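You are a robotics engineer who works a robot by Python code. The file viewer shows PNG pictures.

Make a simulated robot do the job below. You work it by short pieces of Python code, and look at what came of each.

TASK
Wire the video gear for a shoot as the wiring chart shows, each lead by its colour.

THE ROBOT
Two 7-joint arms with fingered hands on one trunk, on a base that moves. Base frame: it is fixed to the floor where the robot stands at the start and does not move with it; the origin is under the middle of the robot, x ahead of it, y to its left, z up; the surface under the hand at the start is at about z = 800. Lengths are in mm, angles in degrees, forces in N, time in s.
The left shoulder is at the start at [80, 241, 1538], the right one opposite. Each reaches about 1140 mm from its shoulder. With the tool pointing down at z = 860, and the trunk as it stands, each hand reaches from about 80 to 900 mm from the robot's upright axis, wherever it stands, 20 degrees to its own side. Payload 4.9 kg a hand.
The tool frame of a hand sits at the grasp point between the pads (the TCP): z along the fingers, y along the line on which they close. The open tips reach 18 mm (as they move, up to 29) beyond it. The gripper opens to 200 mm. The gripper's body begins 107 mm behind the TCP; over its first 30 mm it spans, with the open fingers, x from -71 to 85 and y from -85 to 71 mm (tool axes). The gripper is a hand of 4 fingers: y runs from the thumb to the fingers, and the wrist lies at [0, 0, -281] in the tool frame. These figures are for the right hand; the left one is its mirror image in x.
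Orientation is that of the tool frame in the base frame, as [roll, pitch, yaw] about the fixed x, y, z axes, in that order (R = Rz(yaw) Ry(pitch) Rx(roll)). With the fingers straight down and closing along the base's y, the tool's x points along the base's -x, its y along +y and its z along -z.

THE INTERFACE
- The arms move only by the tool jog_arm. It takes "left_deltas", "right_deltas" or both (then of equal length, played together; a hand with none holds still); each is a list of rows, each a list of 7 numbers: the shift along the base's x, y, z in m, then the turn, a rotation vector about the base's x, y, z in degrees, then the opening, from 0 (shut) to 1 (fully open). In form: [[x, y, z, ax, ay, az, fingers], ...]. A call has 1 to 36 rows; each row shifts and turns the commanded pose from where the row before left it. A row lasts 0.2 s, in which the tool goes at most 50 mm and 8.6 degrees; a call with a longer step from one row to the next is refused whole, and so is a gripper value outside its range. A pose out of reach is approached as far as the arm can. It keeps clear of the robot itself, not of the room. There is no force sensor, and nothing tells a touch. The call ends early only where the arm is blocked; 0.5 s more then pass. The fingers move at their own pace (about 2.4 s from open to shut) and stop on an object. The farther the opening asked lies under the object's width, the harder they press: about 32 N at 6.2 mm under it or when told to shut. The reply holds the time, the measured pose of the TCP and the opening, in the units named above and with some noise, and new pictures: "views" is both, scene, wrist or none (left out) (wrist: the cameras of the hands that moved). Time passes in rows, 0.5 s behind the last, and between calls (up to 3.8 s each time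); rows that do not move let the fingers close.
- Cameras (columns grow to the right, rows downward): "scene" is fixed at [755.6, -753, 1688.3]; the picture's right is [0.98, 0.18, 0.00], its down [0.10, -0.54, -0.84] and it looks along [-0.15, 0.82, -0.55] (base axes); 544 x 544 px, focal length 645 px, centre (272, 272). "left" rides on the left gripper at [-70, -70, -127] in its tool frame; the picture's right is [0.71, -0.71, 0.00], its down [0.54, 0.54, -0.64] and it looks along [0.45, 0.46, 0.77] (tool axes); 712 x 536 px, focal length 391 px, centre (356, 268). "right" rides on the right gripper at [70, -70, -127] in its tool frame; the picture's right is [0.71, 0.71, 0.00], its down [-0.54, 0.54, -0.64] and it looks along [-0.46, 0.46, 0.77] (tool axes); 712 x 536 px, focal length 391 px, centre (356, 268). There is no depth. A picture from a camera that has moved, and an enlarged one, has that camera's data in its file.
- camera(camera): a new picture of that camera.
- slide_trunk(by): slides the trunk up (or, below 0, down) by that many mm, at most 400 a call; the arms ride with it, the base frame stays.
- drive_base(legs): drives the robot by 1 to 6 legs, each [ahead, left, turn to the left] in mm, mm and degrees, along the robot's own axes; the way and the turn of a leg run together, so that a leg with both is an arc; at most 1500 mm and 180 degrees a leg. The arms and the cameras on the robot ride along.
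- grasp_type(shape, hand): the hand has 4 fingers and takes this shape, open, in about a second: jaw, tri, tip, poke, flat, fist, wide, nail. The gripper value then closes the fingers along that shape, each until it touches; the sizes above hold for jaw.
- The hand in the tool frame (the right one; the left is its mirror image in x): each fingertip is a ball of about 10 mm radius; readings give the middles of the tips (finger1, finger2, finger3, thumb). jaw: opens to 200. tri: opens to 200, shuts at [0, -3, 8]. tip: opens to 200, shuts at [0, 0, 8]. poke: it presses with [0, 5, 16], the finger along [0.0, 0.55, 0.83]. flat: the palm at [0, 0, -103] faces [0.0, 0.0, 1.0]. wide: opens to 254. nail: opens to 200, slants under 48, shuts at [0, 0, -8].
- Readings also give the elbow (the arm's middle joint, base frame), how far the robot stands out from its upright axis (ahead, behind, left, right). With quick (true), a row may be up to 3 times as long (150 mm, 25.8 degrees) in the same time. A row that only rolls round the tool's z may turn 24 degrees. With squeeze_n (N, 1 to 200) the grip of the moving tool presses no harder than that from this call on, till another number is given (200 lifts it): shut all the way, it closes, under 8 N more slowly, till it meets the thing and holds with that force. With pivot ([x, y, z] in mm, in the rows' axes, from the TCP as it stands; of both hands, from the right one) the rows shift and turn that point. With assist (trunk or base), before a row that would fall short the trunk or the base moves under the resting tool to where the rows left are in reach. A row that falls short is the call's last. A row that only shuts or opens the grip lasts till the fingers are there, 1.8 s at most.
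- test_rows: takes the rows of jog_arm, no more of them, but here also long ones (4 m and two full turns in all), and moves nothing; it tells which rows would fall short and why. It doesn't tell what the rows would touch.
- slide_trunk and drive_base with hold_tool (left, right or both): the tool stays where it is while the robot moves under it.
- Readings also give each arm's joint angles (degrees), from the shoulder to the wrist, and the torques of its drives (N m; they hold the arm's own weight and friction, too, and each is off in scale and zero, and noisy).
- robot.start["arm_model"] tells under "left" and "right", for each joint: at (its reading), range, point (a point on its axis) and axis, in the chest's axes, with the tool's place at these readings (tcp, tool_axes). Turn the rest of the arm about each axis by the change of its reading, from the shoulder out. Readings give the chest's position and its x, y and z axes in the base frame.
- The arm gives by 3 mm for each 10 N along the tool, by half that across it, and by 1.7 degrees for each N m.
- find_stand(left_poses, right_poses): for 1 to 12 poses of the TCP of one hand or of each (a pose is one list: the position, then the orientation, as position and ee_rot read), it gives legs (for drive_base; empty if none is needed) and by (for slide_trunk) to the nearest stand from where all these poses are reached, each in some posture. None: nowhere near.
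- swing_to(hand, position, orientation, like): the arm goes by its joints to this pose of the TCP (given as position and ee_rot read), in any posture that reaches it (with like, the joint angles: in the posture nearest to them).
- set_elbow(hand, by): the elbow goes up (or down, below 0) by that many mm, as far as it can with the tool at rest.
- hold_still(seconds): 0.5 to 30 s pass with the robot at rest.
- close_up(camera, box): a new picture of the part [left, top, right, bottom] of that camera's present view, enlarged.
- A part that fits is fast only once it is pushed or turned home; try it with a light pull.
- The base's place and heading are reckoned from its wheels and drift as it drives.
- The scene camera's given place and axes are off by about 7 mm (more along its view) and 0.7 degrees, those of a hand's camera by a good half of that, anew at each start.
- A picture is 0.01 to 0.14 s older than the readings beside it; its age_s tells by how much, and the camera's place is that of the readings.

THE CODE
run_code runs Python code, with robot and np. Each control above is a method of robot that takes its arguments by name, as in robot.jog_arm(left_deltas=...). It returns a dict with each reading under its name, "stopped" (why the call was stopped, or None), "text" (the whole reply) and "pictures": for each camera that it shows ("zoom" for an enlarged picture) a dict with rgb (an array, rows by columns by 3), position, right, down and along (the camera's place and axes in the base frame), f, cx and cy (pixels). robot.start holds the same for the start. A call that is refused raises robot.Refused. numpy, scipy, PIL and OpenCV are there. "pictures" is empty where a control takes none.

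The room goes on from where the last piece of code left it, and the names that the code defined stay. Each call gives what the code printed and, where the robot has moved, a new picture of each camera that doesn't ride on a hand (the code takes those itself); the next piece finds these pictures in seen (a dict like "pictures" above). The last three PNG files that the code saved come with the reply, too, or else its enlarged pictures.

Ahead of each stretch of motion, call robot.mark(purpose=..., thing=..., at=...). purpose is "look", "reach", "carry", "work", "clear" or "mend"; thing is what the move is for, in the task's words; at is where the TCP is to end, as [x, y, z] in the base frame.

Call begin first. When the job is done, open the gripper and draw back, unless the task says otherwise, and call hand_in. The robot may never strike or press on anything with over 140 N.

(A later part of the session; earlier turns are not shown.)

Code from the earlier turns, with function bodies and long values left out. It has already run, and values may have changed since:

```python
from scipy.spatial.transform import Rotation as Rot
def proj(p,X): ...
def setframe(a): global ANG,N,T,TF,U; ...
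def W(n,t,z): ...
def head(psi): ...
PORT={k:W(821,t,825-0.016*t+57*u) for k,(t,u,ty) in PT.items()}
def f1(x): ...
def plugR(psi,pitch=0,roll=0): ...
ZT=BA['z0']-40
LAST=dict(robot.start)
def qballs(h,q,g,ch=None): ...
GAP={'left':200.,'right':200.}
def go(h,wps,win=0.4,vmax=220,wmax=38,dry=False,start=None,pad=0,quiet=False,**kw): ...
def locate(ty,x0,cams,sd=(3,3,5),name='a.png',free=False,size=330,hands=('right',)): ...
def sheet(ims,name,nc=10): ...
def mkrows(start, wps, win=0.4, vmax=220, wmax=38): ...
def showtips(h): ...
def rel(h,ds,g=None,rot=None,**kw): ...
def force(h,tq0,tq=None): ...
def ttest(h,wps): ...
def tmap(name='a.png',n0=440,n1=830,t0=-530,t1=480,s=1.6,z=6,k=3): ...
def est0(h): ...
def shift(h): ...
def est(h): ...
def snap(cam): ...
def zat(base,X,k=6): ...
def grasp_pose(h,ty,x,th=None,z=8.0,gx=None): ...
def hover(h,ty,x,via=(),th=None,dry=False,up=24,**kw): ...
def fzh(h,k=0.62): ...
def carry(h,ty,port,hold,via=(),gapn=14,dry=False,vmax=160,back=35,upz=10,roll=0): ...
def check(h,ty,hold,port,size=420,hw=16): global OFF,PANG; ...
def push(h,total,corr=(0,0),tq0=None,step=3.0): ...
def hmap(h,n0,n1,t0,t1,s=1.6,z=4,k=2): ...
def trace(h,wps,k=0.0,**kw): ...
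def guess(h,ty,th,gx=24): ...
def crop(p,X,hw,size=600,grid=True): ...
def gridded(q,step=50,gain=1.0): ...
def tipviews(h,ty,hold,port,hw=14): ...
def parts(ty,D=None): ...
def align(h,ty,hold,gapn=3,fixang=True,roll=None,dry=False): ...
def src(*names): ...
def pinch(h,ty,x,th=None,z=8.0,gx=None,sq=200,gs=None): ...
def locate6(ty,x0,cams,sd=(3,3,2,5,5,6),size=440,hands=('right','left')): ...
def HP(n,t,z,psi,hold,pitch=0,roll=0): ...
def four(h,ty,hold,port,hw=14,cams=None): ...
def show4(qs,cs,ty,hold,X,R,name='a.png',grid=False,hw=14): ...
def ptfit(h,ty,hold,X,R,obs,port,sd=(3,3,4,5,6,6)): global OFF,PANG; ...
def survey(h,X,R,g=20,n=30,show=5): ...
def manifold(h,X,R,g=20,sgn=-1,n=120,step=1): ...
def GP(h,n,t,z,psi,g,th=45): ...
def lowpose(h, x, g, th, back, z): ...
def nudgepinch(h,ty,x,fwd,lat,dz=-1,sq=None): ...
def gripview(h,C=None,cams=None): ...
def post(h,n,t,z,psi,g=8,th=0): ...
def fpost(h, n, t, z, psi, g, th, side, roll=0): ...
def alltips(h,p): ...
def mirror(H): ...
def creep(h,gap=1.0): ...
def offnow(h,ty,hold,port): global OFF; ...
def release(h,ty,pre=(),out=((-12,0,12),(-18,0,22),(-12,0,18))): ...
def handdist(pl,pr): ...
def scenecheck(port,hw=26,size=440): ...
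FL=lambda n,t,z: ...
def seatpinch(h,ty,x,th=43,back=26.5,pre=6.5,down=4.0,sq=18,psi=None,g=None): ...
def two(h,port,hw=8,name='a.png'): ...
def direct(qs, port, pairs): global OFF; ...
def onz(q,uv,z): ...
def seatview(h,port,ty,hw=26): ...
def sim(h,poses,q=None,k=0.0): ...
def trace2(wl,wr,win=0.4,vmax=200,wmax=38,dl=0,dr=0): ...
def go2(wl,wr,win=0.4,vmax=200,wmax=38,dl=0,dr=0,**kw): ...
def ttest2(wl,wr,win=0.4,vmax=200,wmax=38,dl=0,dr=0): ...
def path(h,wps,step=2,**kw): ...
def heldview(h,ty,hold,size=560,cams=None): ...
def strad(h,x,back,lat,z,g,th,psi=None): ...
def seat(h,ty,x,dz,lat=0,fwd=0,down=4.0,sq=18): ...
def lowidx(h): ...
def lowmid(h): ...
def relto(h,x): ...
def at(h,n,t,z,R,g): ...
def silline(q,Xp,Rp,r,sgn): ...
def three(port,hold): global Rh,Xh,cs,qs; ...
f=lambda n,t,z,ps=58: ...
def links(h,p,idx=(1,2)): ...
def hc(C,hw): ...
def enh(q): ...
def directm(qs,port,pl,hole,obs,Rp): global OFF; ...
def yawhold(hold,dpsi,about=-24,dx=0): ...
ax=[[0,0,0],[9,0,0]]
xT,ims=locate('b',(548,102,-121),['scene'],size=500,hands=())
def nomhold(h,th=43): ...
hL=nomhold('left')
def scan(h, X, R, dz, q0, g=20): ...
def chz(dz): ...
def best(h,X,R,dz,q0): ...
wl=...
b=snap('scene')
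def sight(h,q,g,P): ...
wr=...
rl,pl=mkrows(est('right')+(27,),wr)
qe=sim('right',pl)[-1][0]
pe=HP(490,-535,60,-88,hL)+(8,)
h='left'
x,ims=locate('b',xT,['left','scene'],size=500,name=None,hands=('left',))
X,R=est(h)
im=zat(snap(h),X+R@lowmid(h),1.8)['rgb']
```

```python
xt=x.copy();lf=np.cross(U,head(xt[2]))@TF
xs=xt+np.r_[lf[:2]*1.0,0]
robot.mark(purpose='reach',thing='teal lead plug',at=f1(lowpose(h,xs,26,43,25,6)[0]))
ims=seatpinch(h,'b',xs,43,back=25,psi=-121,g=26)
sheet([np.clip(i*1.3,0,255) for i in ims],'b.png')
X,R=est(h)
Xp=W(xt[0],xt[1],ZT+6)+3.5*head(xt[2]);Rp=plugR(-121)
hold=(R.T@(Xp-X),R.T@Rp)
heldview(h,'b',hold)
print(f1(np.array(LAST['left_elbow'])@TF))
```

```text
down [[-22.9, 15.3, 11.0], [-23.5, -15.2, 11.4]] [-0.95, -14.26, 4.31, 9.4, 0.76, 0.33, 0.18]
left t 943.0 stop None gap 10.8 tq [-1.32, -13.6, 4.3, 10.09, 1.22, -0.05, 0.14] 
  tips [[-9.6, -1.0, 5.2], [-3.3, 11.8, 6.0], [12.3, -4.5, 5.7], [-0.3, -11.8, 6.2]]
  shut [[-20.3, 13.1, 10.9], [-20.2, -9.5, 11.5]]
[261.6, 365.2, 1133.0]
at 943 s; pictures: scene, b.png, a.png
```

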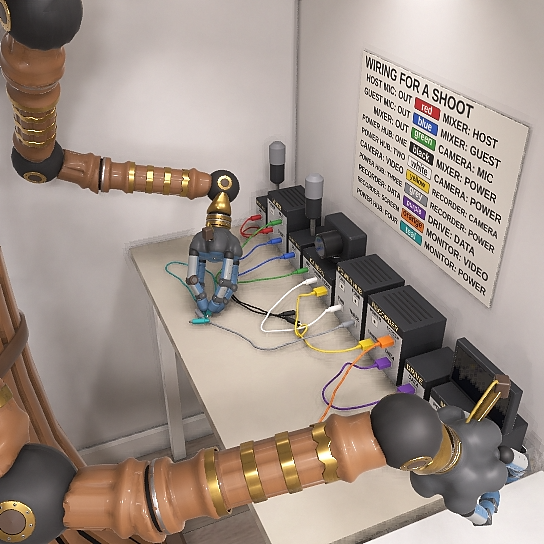

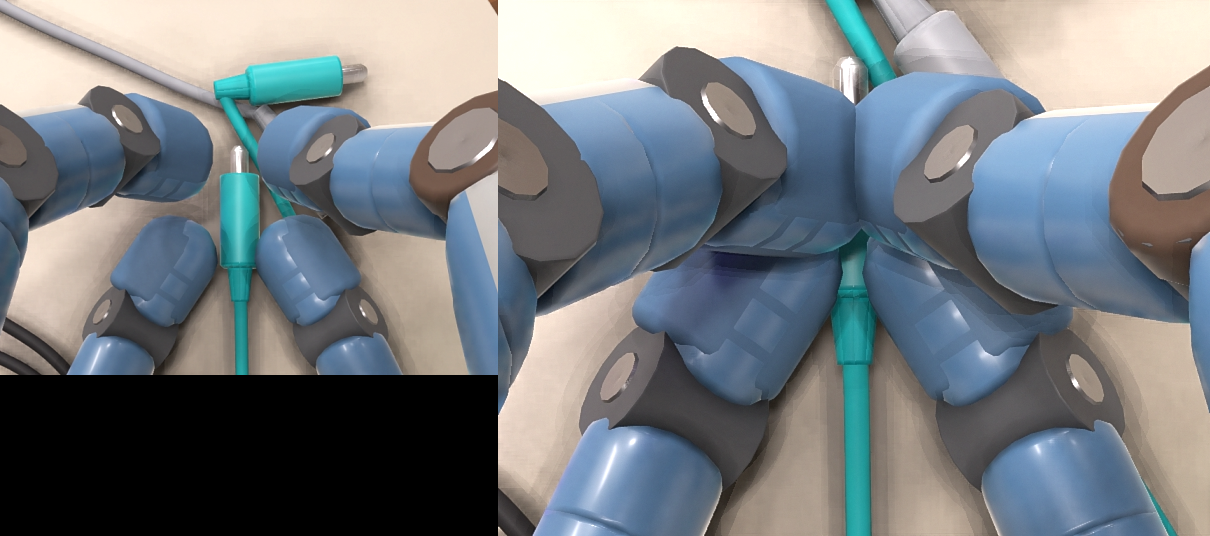

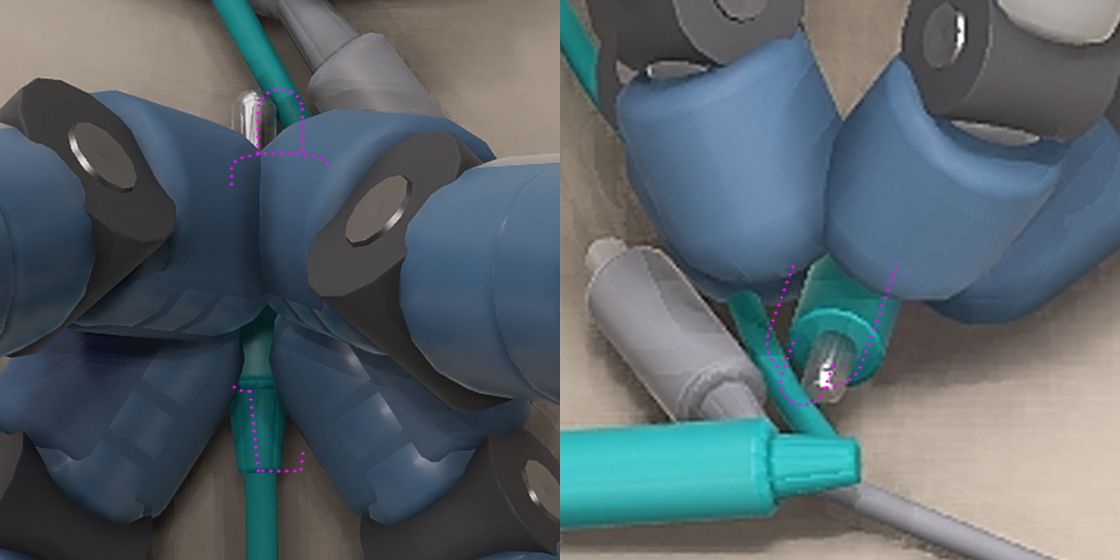

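```python
hold=(hold[0]+hold[1][:,1]*2.9,hold[1]@Rot.from_euler('z',1,degrees=True).as_matrix());g=GAP[h]
robot.mark(purpose='carry',thing='teal lead plug',at=f1(X+U*55))
go(h,[(X+U*15,R,g,40),(X+U*55-T*10,R,g,80)],win=0.2,quiet=True)
showtips(h)
heldview(h,'b',hold)
```

```text
tips [[-9.6, -1.0, 5.2], [-4.8, 11.9, 7.6], [12.3, -4.5, 5.7], [-0.3, -11.8, 6.2]] 
  in table frame [[558.7, 96.8, 74.8], [567.6, 100.3, 64.6], [548.1, 113.9, 65.6], [545.8, 102.9, 74.8]]
at 945 s; pictures: scene, a.png
```

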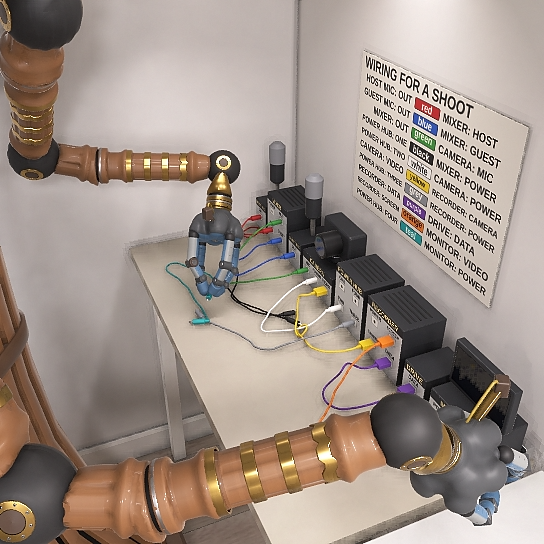

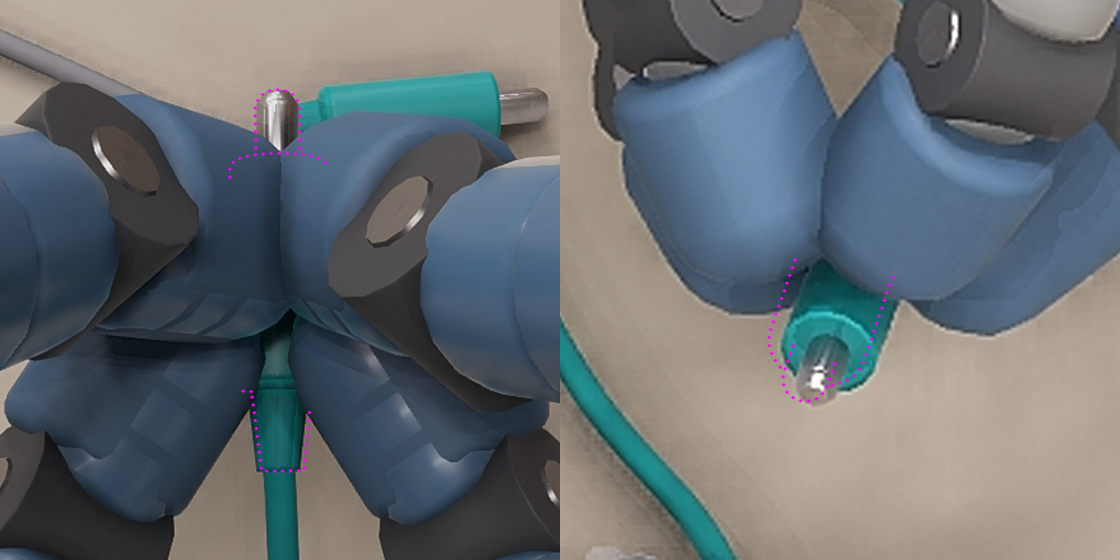

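```python
wl=[HP(575,-30,85,-98,hold)+(g,170),HP(570,-300,80,-90,hold)+(g,200),HP(500,-490,60,-97,hold)+(g,120)]
pr=est('right')+(GAP['right'],)
trace2(wl,[pr]);path('left',wl,step=3)
```

```text
21 rows ( 21 3 ) dist [462, 458, 449, 443, 415, 340, 277, 238, 203, 167, 140] (136, 'camera', 'palm') clear (59, 'elbow', 'lwall') (109, 'finger', 'cabinet')
  left err 0 margin 19 q [-42.  -3.  17. 104.  28. -68.  93.] elbow [ 315.   75. 1039.] max elbow t 371
  right err 0 margin 51 q [ 36.  29. -53.  85.  44. -64. 105.] elbow [ 147. -525. 1111.] max elbow t -525
  ['every row is in reach'] ['every row is in reach']
[-41. -41.  62. 108.  77. -96.  32.] 0 elb [ 258.  371. 1139.] wr [ 656.  271. 1079.] (59, 'elbow', 'lwall')
[-34. -38.  56. 115.  73. -90.  46.] 0 elb [ 234.  341. 1121.] wr [ 631.  224. 1093.] (89, 'elbow', 'lwall')
[-30. -33.  44. 122.  63. -81.  64.] 0 elb [ 225.  300. 1098.] wr [ 602.  126. 1103.] (130, 'elbow', 'lwall')
[-32. -26.  34. 122.  50. -76.  77.] 0 elb [ 251.  251. 1071.] wr [ 587.    9. 1101.] (178, 'palm', 'rec/hub')
[-35. -18.  26. 118.  39. -72.  87.] 0 elb [ 279.  192. 1051.] wr [ 571.  -98. 1098.] (190, 'palm', 'rec/hub')
[-38. -13.  22. 114.  34. -71.  90.] 0 elb [ 294.  153. 1043.] wr [ 556. -166. 1091.] (172, 'finger', 'cabinet')
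[-41.  -7.  19. 108.  30. -69.  92.] 0 elb [ 308.  107. 1039.] wr [ 541. -233. 1084.] (109, 'finger', 'cabinet')
[-42.  -3.  17. 104.  28. -68.  93.] 0 elb [ 315.   75. 1039.] wr [ 530. -278. 1079.] (70, 'finger', 'cabinet')
['every row is in reach'] 21
at 945 s; pictures: scene
```

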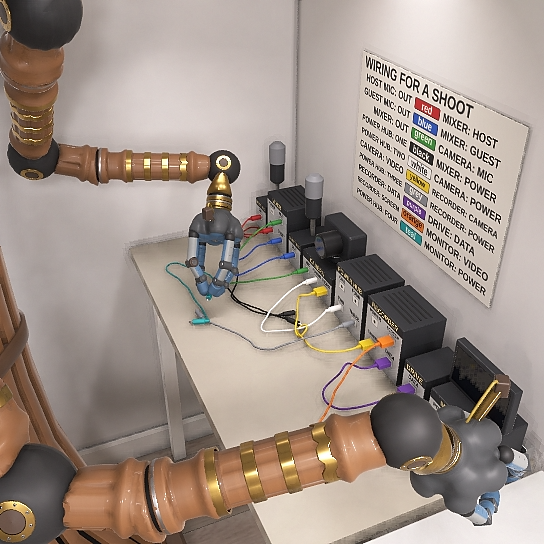

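```python
robot.mark(purpose='carry',thing='teal lead plug',at=f1(wl[-1][0]))
go(h,wl,quiet=True)
tmap('b.png',440,760,-520,300,s=1.9)
heldview(h,'b',hold,cams=(h,))
```

```text
at 950 s; pictures: scene, b.png, a.png
```

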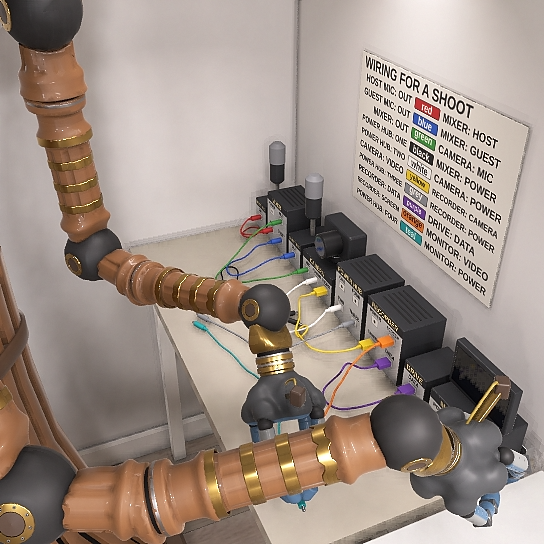

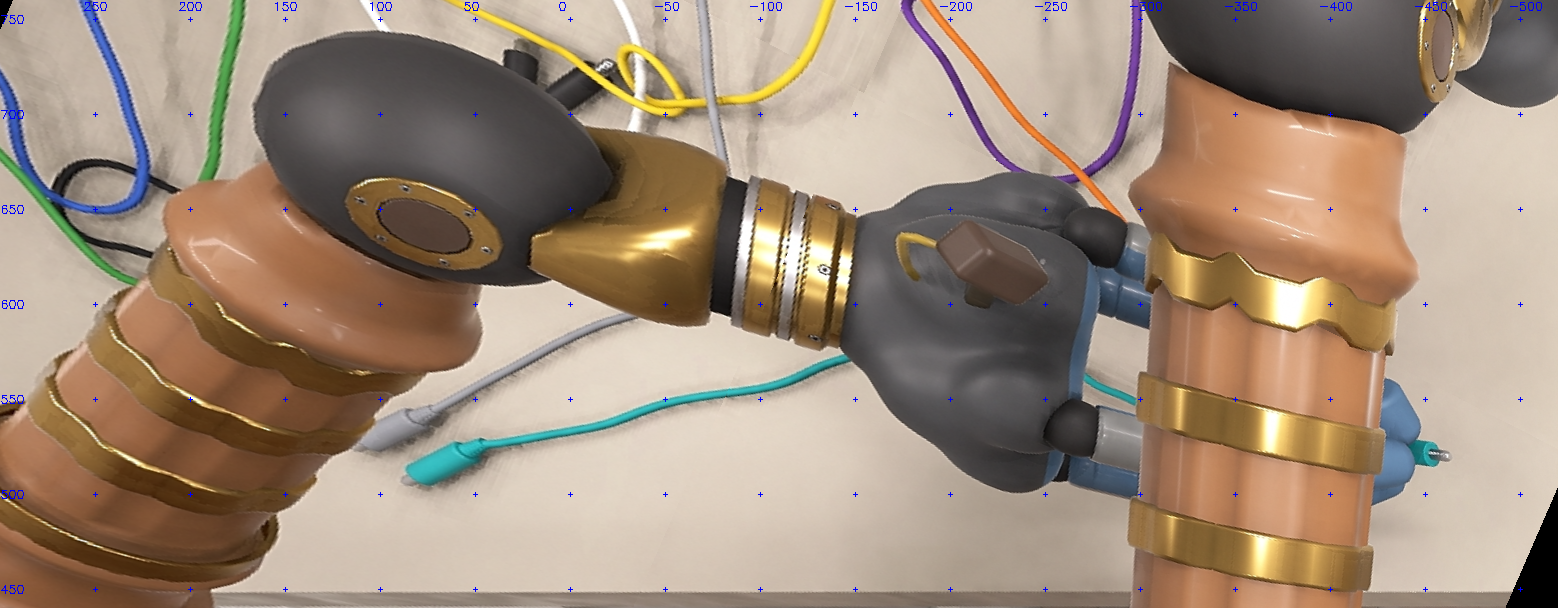

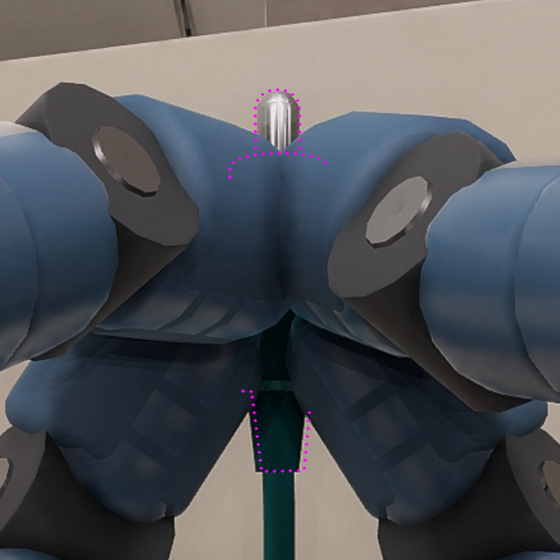

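```python
wl=[HP(492,-537,60,-97,hold)+(g,90)]
trace2(wl,[pr])
robot.mark(purpose='carry',thing='teal lead plug',at=f1(wl[-1][0]))
go(h,wl,quiet=True)
tmap('b.png',440,700,-300,200,s=2.5)
```

```text
5 rows ( 5 3 ) dist [137, 125, 108] (105, 'camera', 'forearm') clear (38, 'finger', 'cabinet') (108, 'finger', 'cabinet')
  left err 0 margin 43 q [-42.   2.  14.  99.  26. -67.  95.] elbow [ 322.   37. 1044.] max elbow t 74
  right err 0 margin 51 q [ 36.  29. -53.  85.  43. -64. 105.] elbow [ 147. -526. 1112.] max elbow t -526
  ['every row is in reach'] ['every row is in reach']
at 951 s; pictures: scene, b.png
```

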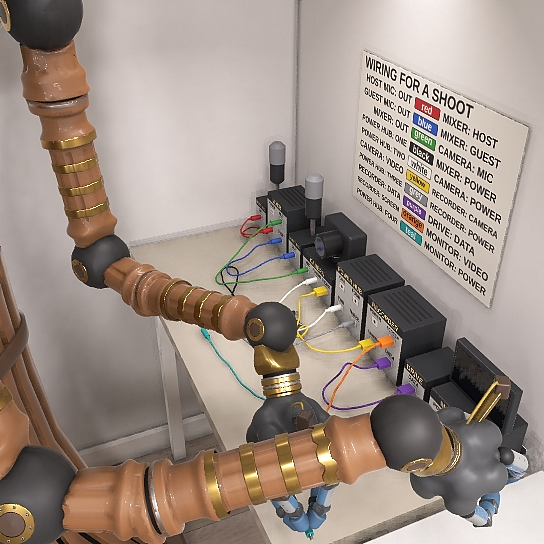

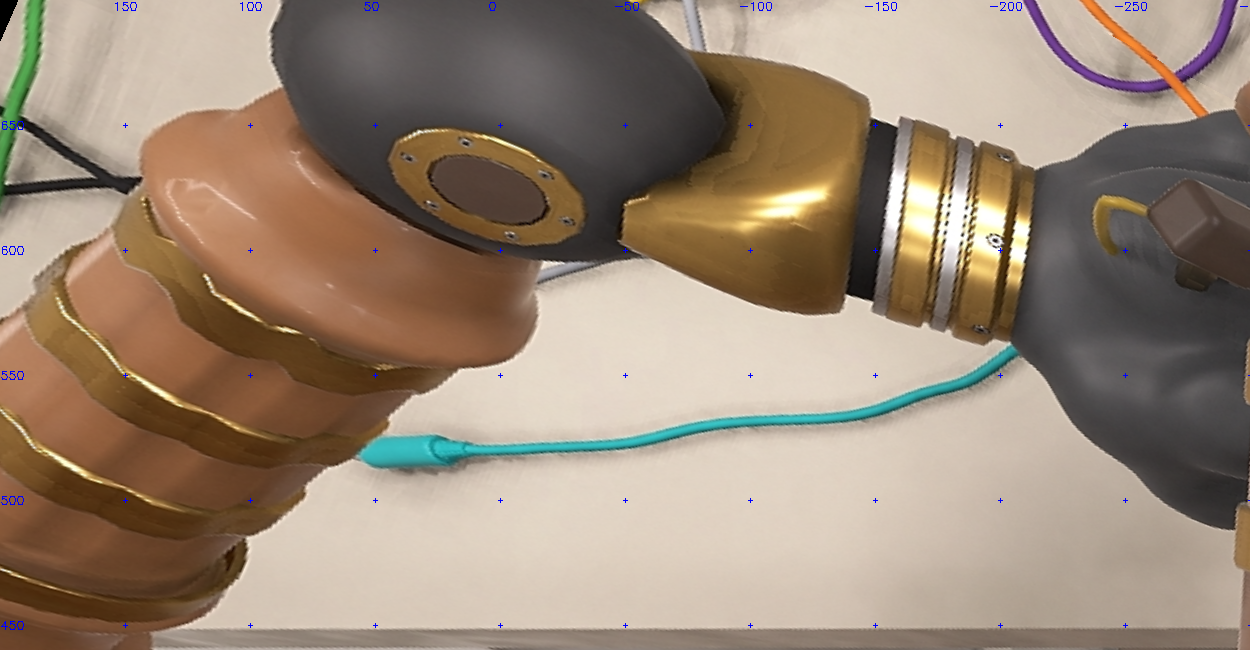

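```python
port='hub4';print(f1(PORT[port]@TF))
wl=[HP(610,-490,100,-70,hold)+(g,150),HP(695,-350,135,-35,hold)+(g,170),HP(720,-170,125,-8,hold)+(g,170),HP(760,-100,100,0,hold)+(g,110),HP(792.5,-96.2,95,0,hold)+(g,60)]
trace2(wl,[pr]);path('left',wl,step=3)
```

```text
[814.6, -96.2, 894.7]
23 rows ( 23 3 ) dist [106, 101, 101, 113, 150, 197, 249, 308, 358, 387, 402, 404] (98, 'camera', 'palm') clear (25, 'finger', 'rec/hub') (108, 'finger', 'cabinet')
  left err 0 margin 0 q [ -6. -15.   6. 120. -22. -69. 170.] elbow [ 241.  140. 1047.] max elbow t 160
  right err 0 margin 51 q [ 36.  29. -53.  85.  43. -64. 105.] elbow [ 147. -526. 1111.] max elbow t -526
  ['every row is in reach'] ['every row is in reach']
[-41.   2.  14.  99.  26. -66.  95.] 0 elb [ 322.   39. 1044.] wr [ 521. -324. 1078.] (38, 'finger', 'cabinet')
[-40.  -0.  15. 103.  20. -65. 107.] 0 elb [ 320.   52. 1042.] wr [ 530. -302. 1097.] (66, 'finger', 'cabinet')
[-39.  -2.  16. 109.   7. -65. 126.] 0 elb [ 316.   68. 1041.] wr [ 535. -274. 1124.] (113, 'finger', 'cabinet')
[-38.  -7.  15. 117.  -8. -69. 148.] 0 elb [ 304.  104. 1041.] wr [ 522. -233. 1146.] (143, 'finger', 'row')
[-36. -12.  15. 122. -18. -73. 165.] 0 elb [ 289.  143. 1044.] wr [ 513. -189. 1150.] (107, 'finger', 'rec/hub')
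[-17. -17.   2. 126. -25. -74. 172.] 0 elb [ 240.  160. 1050.] wr [ 509. -141. 1144.] (96, 'finger', 'rec/hub')
[ -8. -18.   2. 124. -25. -71. 172.] 0 elb [ 222.  156. 1052.] wr [ 534. -108. 1127.] (69, 'finger', 'rec/hub')
[ -6. -16.   5. 121. -23. -70. 171.] 0 elb [ 234.  145. 1049.] wr [ 567.  -93. 1116.] (36, 'finger', 'rec/hub')
['every row is in reach'] 23
at 951 s; pictures: scene
```

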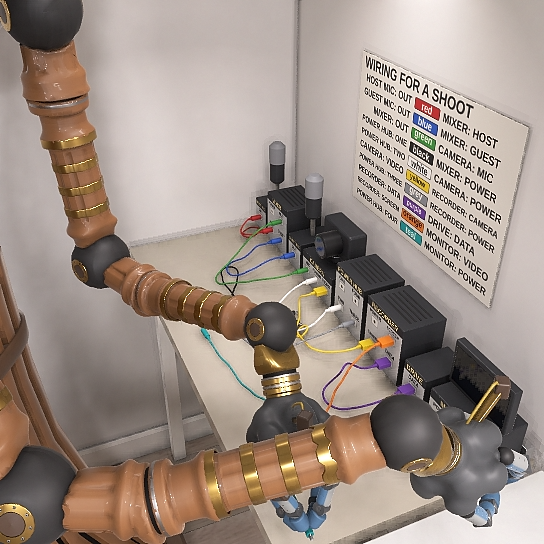

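```python
wl=[HP(610,-490,100,-72,hold)+(g,150),HP(695,-350,135,-42,hold)+(g,170),HP(720,-170,125,-16,hold,0,-6)+(g,170),HP(760,-100,100,-2,hold,-1,-15)+(g,110),HP(793,-96.2,95,0,hold,-1,-16)+(g,60)]
print(ttest(h,wl));ttest2(wl,[pr])
robot.mark(purpose='carry',thing='teal lead plug',at=f1(wl[-1][0]))
go(h,wl)
tmap('b.png',440,760,-520,300,s=1.9)
qs,cs,X,R=four(h,'b',hold,port)
show4(qs,cs,'b',hold,X,R,grid=True)
```

```text
['every row is in reach']
['every row is in reach']
left t 956.5 stop None gap 10.6 q [  8. -19.   2. 122.  -4. -60. 165.] elb [ 207.  139. 1052.] tq [-0.96, 6.45, -1.99, 15.98, 0.03, 1.73, 0.19]
  err [1.8, -0.7, -0.6] [ 0.   0.1 -0.1]
at 957 s; pictures: scene, b.png, a.png
```

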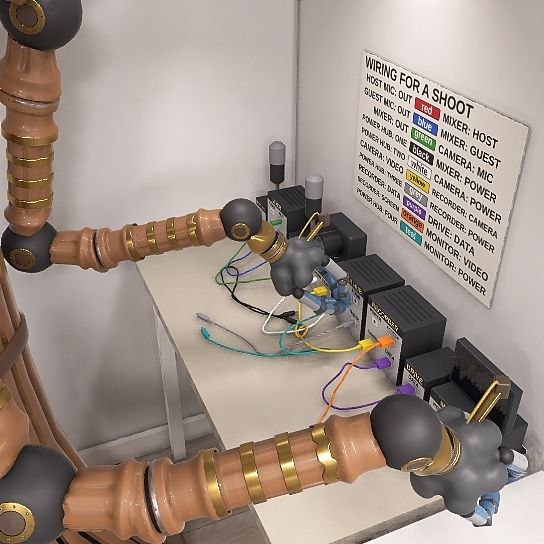

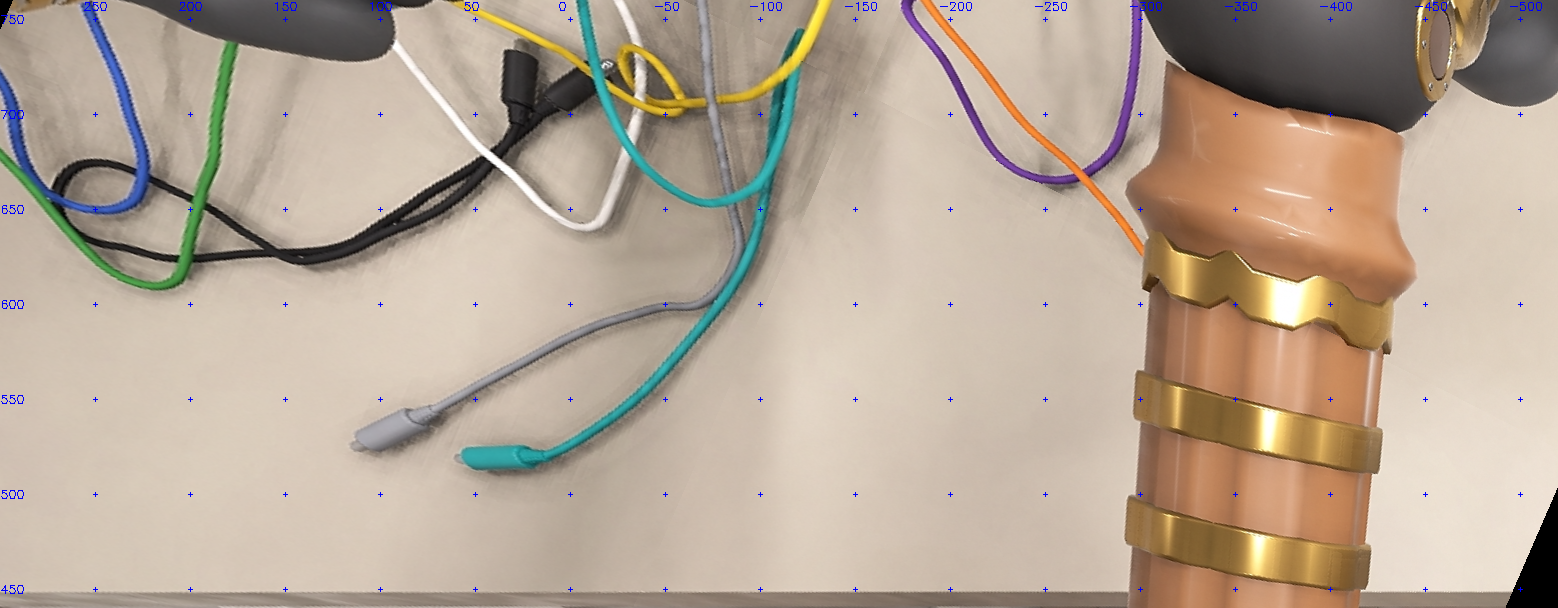

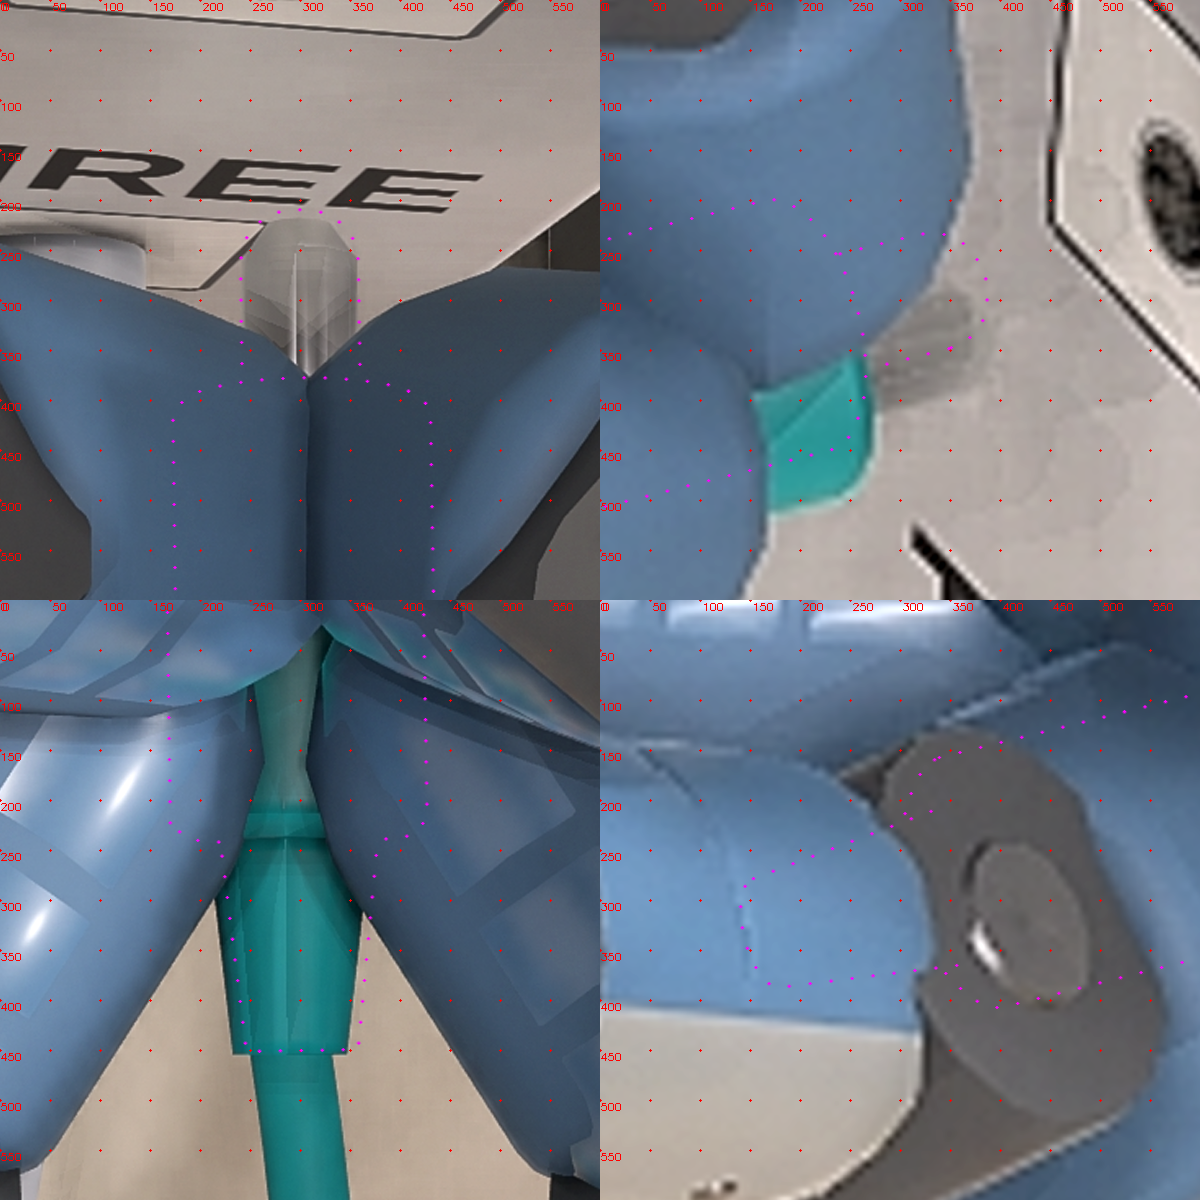

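```python
obs=[(qs[0],(6.25,0,0),(301,274),3),(qs[0],ax,(300,350),3),(qs[1],ax,(268,355),6),(qs[1],ax,(345,333),6),(qs[2],(-37.6,0,0),(290,452),5)]
hold=ptfit(h,'b',hold,X,R,obs,port,sd=(2,2,1.2,4,3,6))
align(h,'b',hold,3,roll=-17)
offnow(h,'b',hold,port)
q2=two(h,port,8)
```

```text
x [0.3, 0.4, -1.5, -0.8, -1.1, 0.0] res [-0.1, 1.3, -0.3, 0.9, 0.0, 0.0, -3.3] sd [0.2, 0.2, 1.0, 0.3, 2.1, 6.0] 
tip-port [-10.7, -1.2, -3.1] [-1.2, -2.0, -16.0]
  off [-3.4 -1.3  0.4] [-0.2, -0.1, -17.2] 0 q [8.5, -19.2, 1.7, 122.0, -4.7, -56.5, 166.2]
at 957 s; pictures: scene, a.png
```

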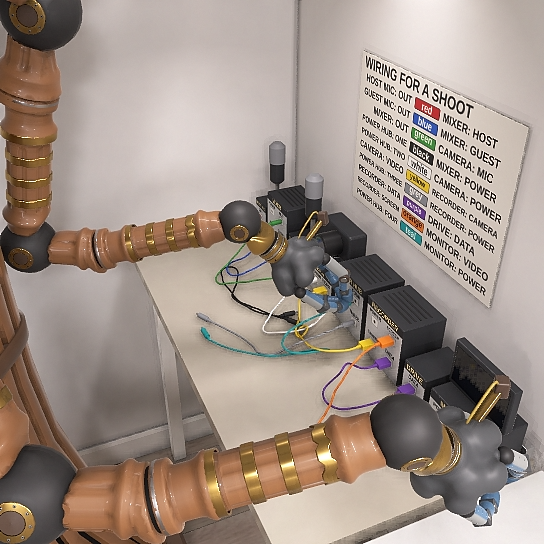

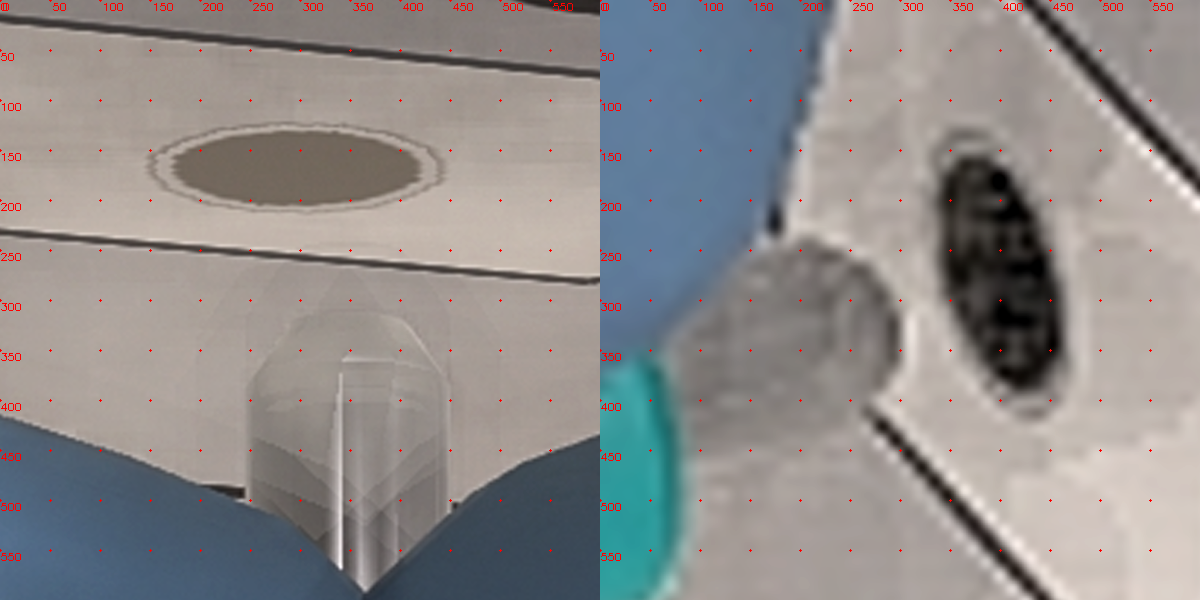

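```python
o=direct(q2,port,[((297,168),(348,306)),((401,272),(298,312))])
robot.mark(purpose='work',thing='teal lead plug into power hub four',at=f1(est(h)[0]+N*18))
TQ0=list(LAST[h+'_joint torques'])
push(h,-o[0]+9+5.0,corr=(-o[1],-o[2]))
seatview(h,port,'b',hw=22)
```

```text
tip-hole [-3.9 -1.2  0.6] res [-0.3, 0.9, 0.9, -0.4] sd/3px [0.1 0.1 0.1]
left t 959.2 stop None gap 10.6 tq [1.67, 13.78, 1.42, 16.26, -0.89, 3.74, 0.07] 
  tips [[-9.6, -1.0, 5.2], [-2.1, 12.3, 7.3], [11.8, -3.3, 5.6], [-0.1, -10.3, 6.3]]
  force [12.3, -0.1, -1.9]
at 959 s; pictures: scene, a.png
```

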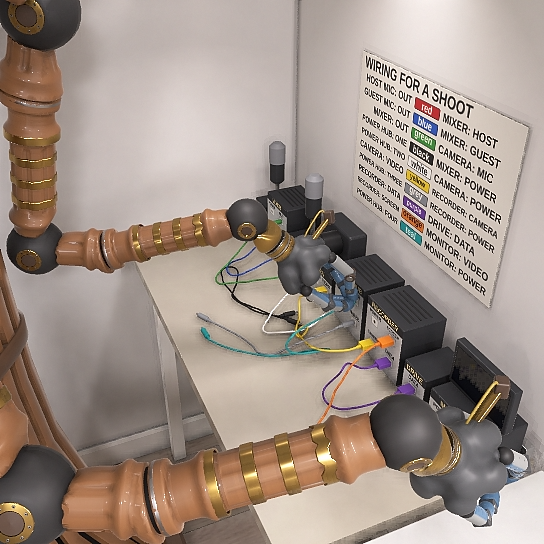

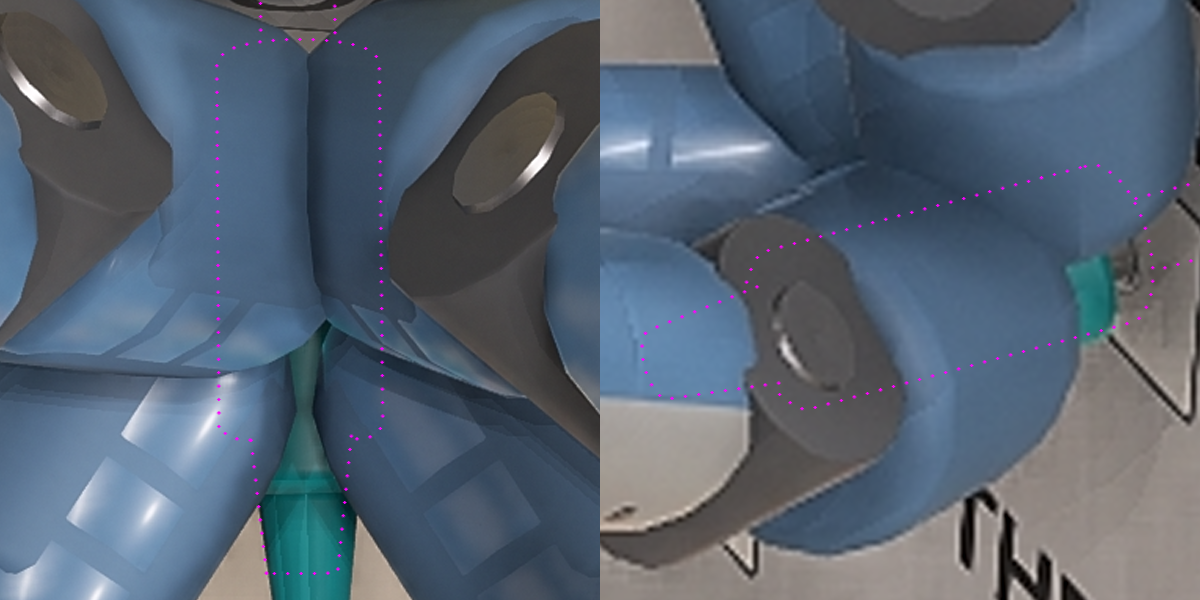

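```python
showtips(h)
X,R=est(h);print(f1((X+R@hold[0]-PORT[port])@TF))
b=snap('scene');p=zat(b,PORT[port]-N*15+U*8,6);q=crop(p,PORT[port]-N*15+U*8,34,700)
b2=snap(h);p2=zat(b2,PORT[port]-N*15,2.5)
sheet([q['rgb'],p2['rgb']],'a.png')
```

```text
tips [[-9.6, -1.0, 5.2], [-2.1, 12.3, 7.3], [11.8, -3.3, 5.6], [-0.1, -10.3, 6.3]] 
  in table frame [[799.0, -85.9, 108.3], [789.8, -85.3, 96.0], [789.2, -104.6, 104.1], [799.5, -98.9, 111.3]]
[-0.7, -0.8, -0.6]
at 959 s; pictures: a.png
```

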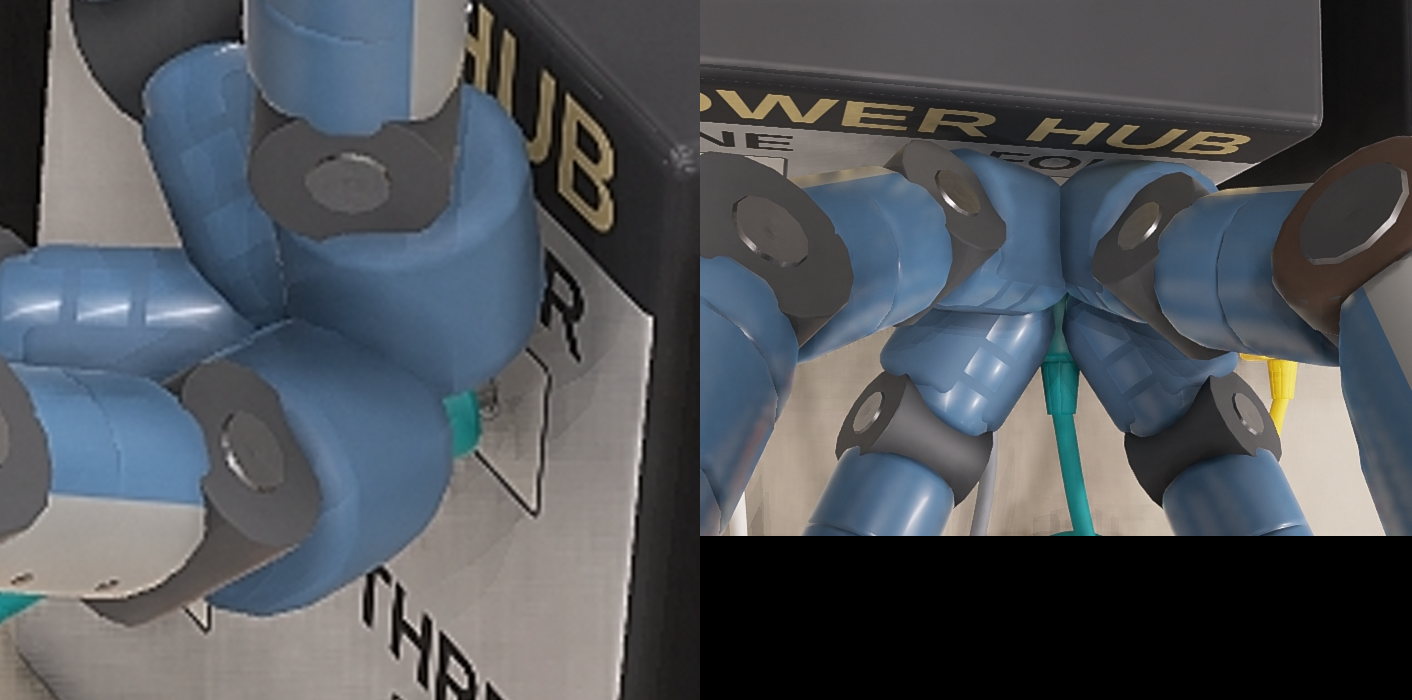

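```python
X,R=est(h);pv=[float(v) for v in (X+R@hold[0])-X]
rel(h,[[0.3,0,0,-3,0,0],[0.3,0,0,-3,0,0],[0.3,0,0,3,0,0],[0.3,0,0,3,0,0]],pivot=pv)
print(force(h,TQ0))
seatview(h,port,'b',hw=22)
```

```text
left t 960.3 stop None gap 10.2 tq [1.64, 12.66, 1.33, 15.19, -1.12, 3.04, 0.07] 
  tips [[-9.4, 0.0, 4.9], [-1.9, 12.8, 7.2], [12.6, -3.0, 6.0], [-0.1, -10.3, 6.3]]
[10.4, 1.0, -3.1]
at 960 s; pictures: scene, a.png
```

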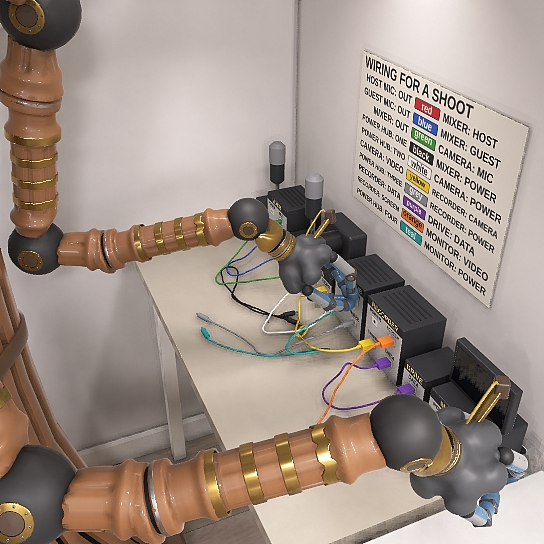

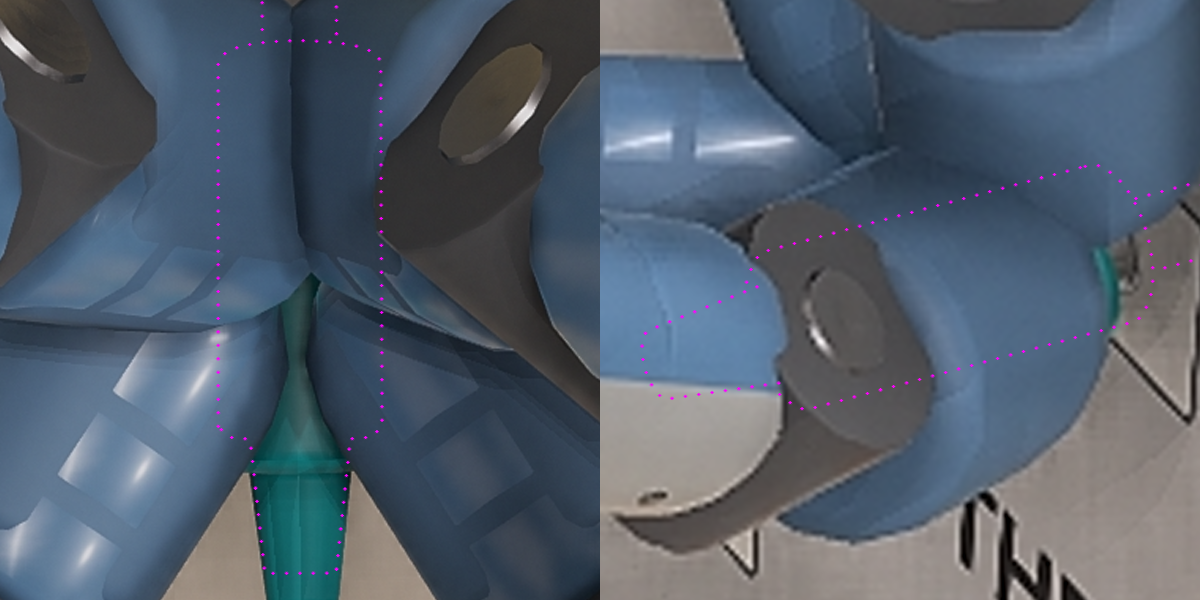

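```python
robot.mark(purpose='mend',thing='teal lead plug into power hub four',at=f1(est(h)[0]-N*18))
rel(h,[[-2,0,0,0,0,0,6],[-0.5,0,0,0,0,0,27],[0,0,0,0,0,0,27],[0,0,0,0,0,0,27],[-5,0,0,0,0,0,27],[-7,-0.4,-1.4,0,0,0,27],[-6,-0.4,-1.4,0,0,0,27]])
showtips(h)
seatview(h,port,'b',hw=30)
```

```text
left t 962.6 stop None gap 26.9 tq [-0.76, 7.07, -1.74, 15.81, 0.11, 1.87, -0.02] 
  tips [[-22.1, 0.1, 7.5], [-0.3, 23.8, 7.6], [25.0, -0.2, 8.9], [0.0, -24.7, 8.3]]
  tips [[-22.1, 0.1, 7.5], [-0.3, 23.8, 7.6], [25.0, -0.2, 8.9], [0.0, -24.7, 8.3]] 
  in table frame [[793.4, -76.4, 107.1], [770.2, -81.5, 85.4], [770.2, -115.3, 94.0], [795.1, -107.9, 117.5]]
at 963 s; pictures: scene, a.png
```

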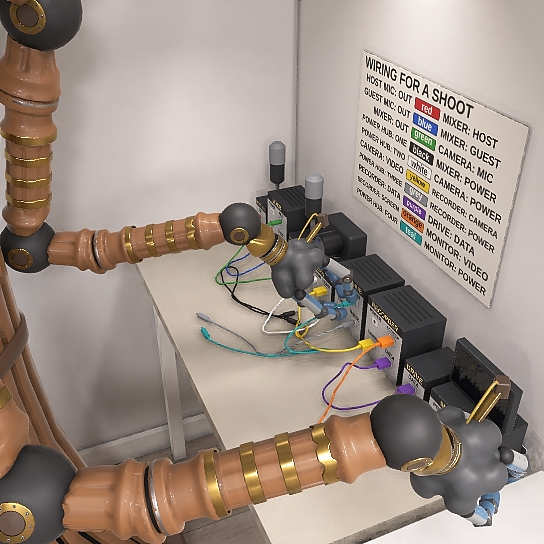

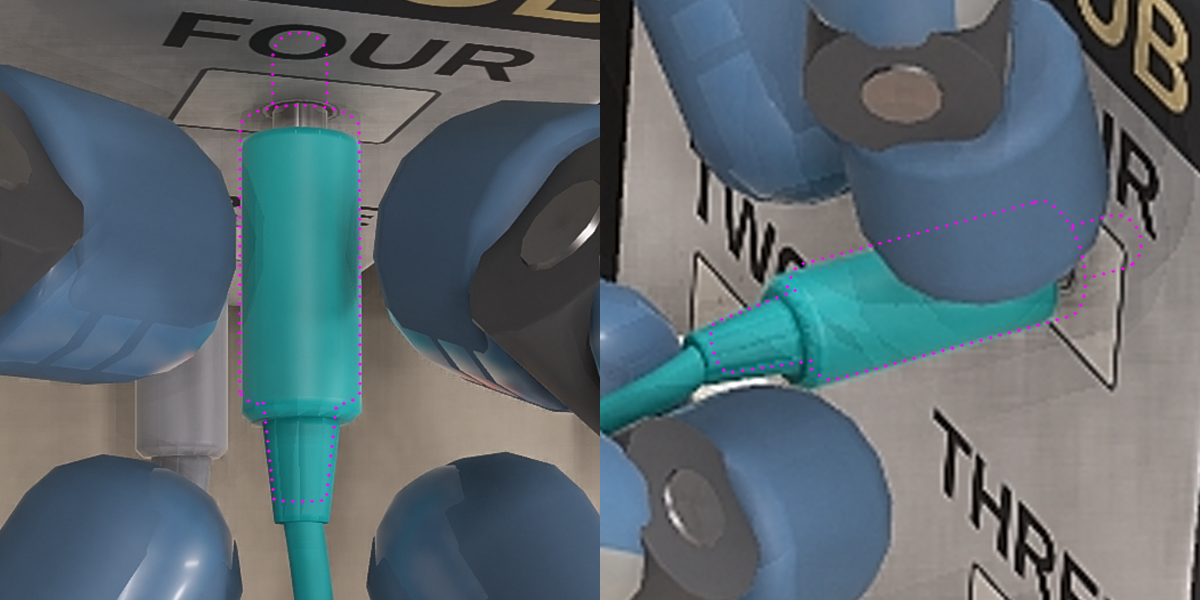

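```python
robot.mark(purpose='work',thing='teal lead plug into power hub four',at=f1(est(h)[0]+N*9))
rel(h,[[0,0.6,1.4,0,0,0,6],[0,0,0,0,0,0,6],[0,0,0,0,0,0,6],[0,0,0,0,0,0,6]])
showtips(h)
TQ0=list(LAST[h+'_joint torques'])
push(h,9.0)
showtips(h)
seatview(h,port,'b',hw=24)
```

```text
left t 963.9 stop None gap 6.6 tq [-0.21, 8.72, -1.27, 16.32, -0.22, 2.37, 0.12] 
  tips [[-10.2, -0.1, 6.5], [-0.8, 12.8, 7.8], [14.1, -1.1, 8.5], [0.8, -10.9, 6.5]]
  tips [[-10.2, -0.1, 6.5], [-0.8, 12.8, 7.8], [14.1, -1.1, 8.5], [0.8, -10.9, 6.5]] 
  in table frame [[785.3, -85.6, 106.3], [774.8, -86.6, 94.3], [774.7, -106.4, 99.2], [785.1, -100.4, 110.7]]
left t 965.1 stop None gap 7.1 tq [0.72, 11.48, 0.44, 17.37, -0.54, 3.26, 0.08] 
  tips [[-11.8, 0.2, 7.1], [-0.8, 14.3, 9.1], [14.9, 0.0, 9.5], [0.8, -10.9, 6.5]]
  force [4.3, 0.3, 0.6]
  tips [[-11.8, 0.2, 7.1], [-0.8, 14.3, 9.1], [14.9, 0.0, 9.5], [0.8, -10.9, 6.5]] 
  in table frame [[792.3, -82.8, 105.1], [780.8, -84.6, 91.4], [780.3, -105.2, 96.7], [791.1, -98.9, 109.7]]
at 965 s; pictures: scene, a.png
```

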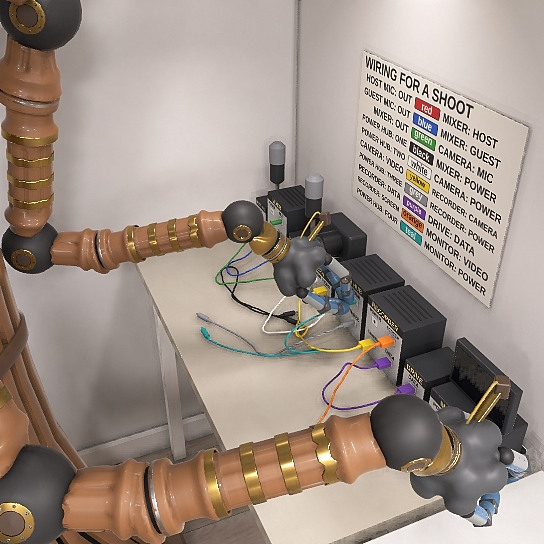

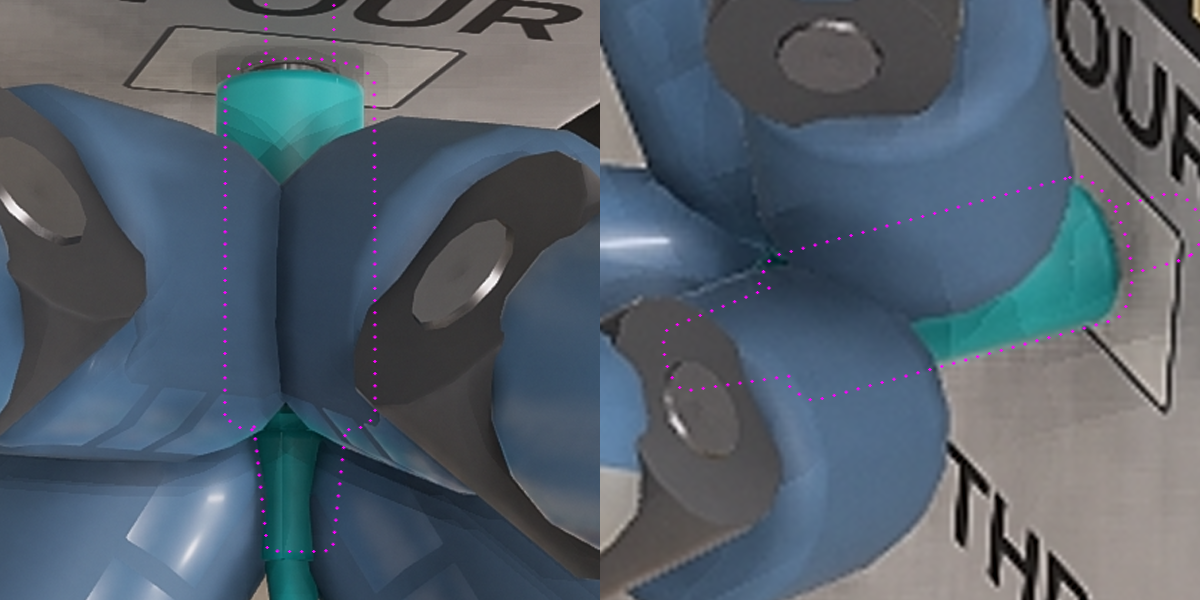

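```python
push(h,4.0)
seatview(h,port,'b',hw=24)
```

```text
left t 966.0 stop None gap 4.5 tq [1.47, 14.66, 1.82, 16.52, -1.07, 3.87, 0.09] 
  tips [[-9.9, 0.9, 7.2], [0.7, 15.6, 8.9], [14.6, -0.7, 8.8], [0.8, -9.8, 8.1]]
  force [10.7, -0.0, -2.4]
at 966 s; pictures: scene, a.png
```

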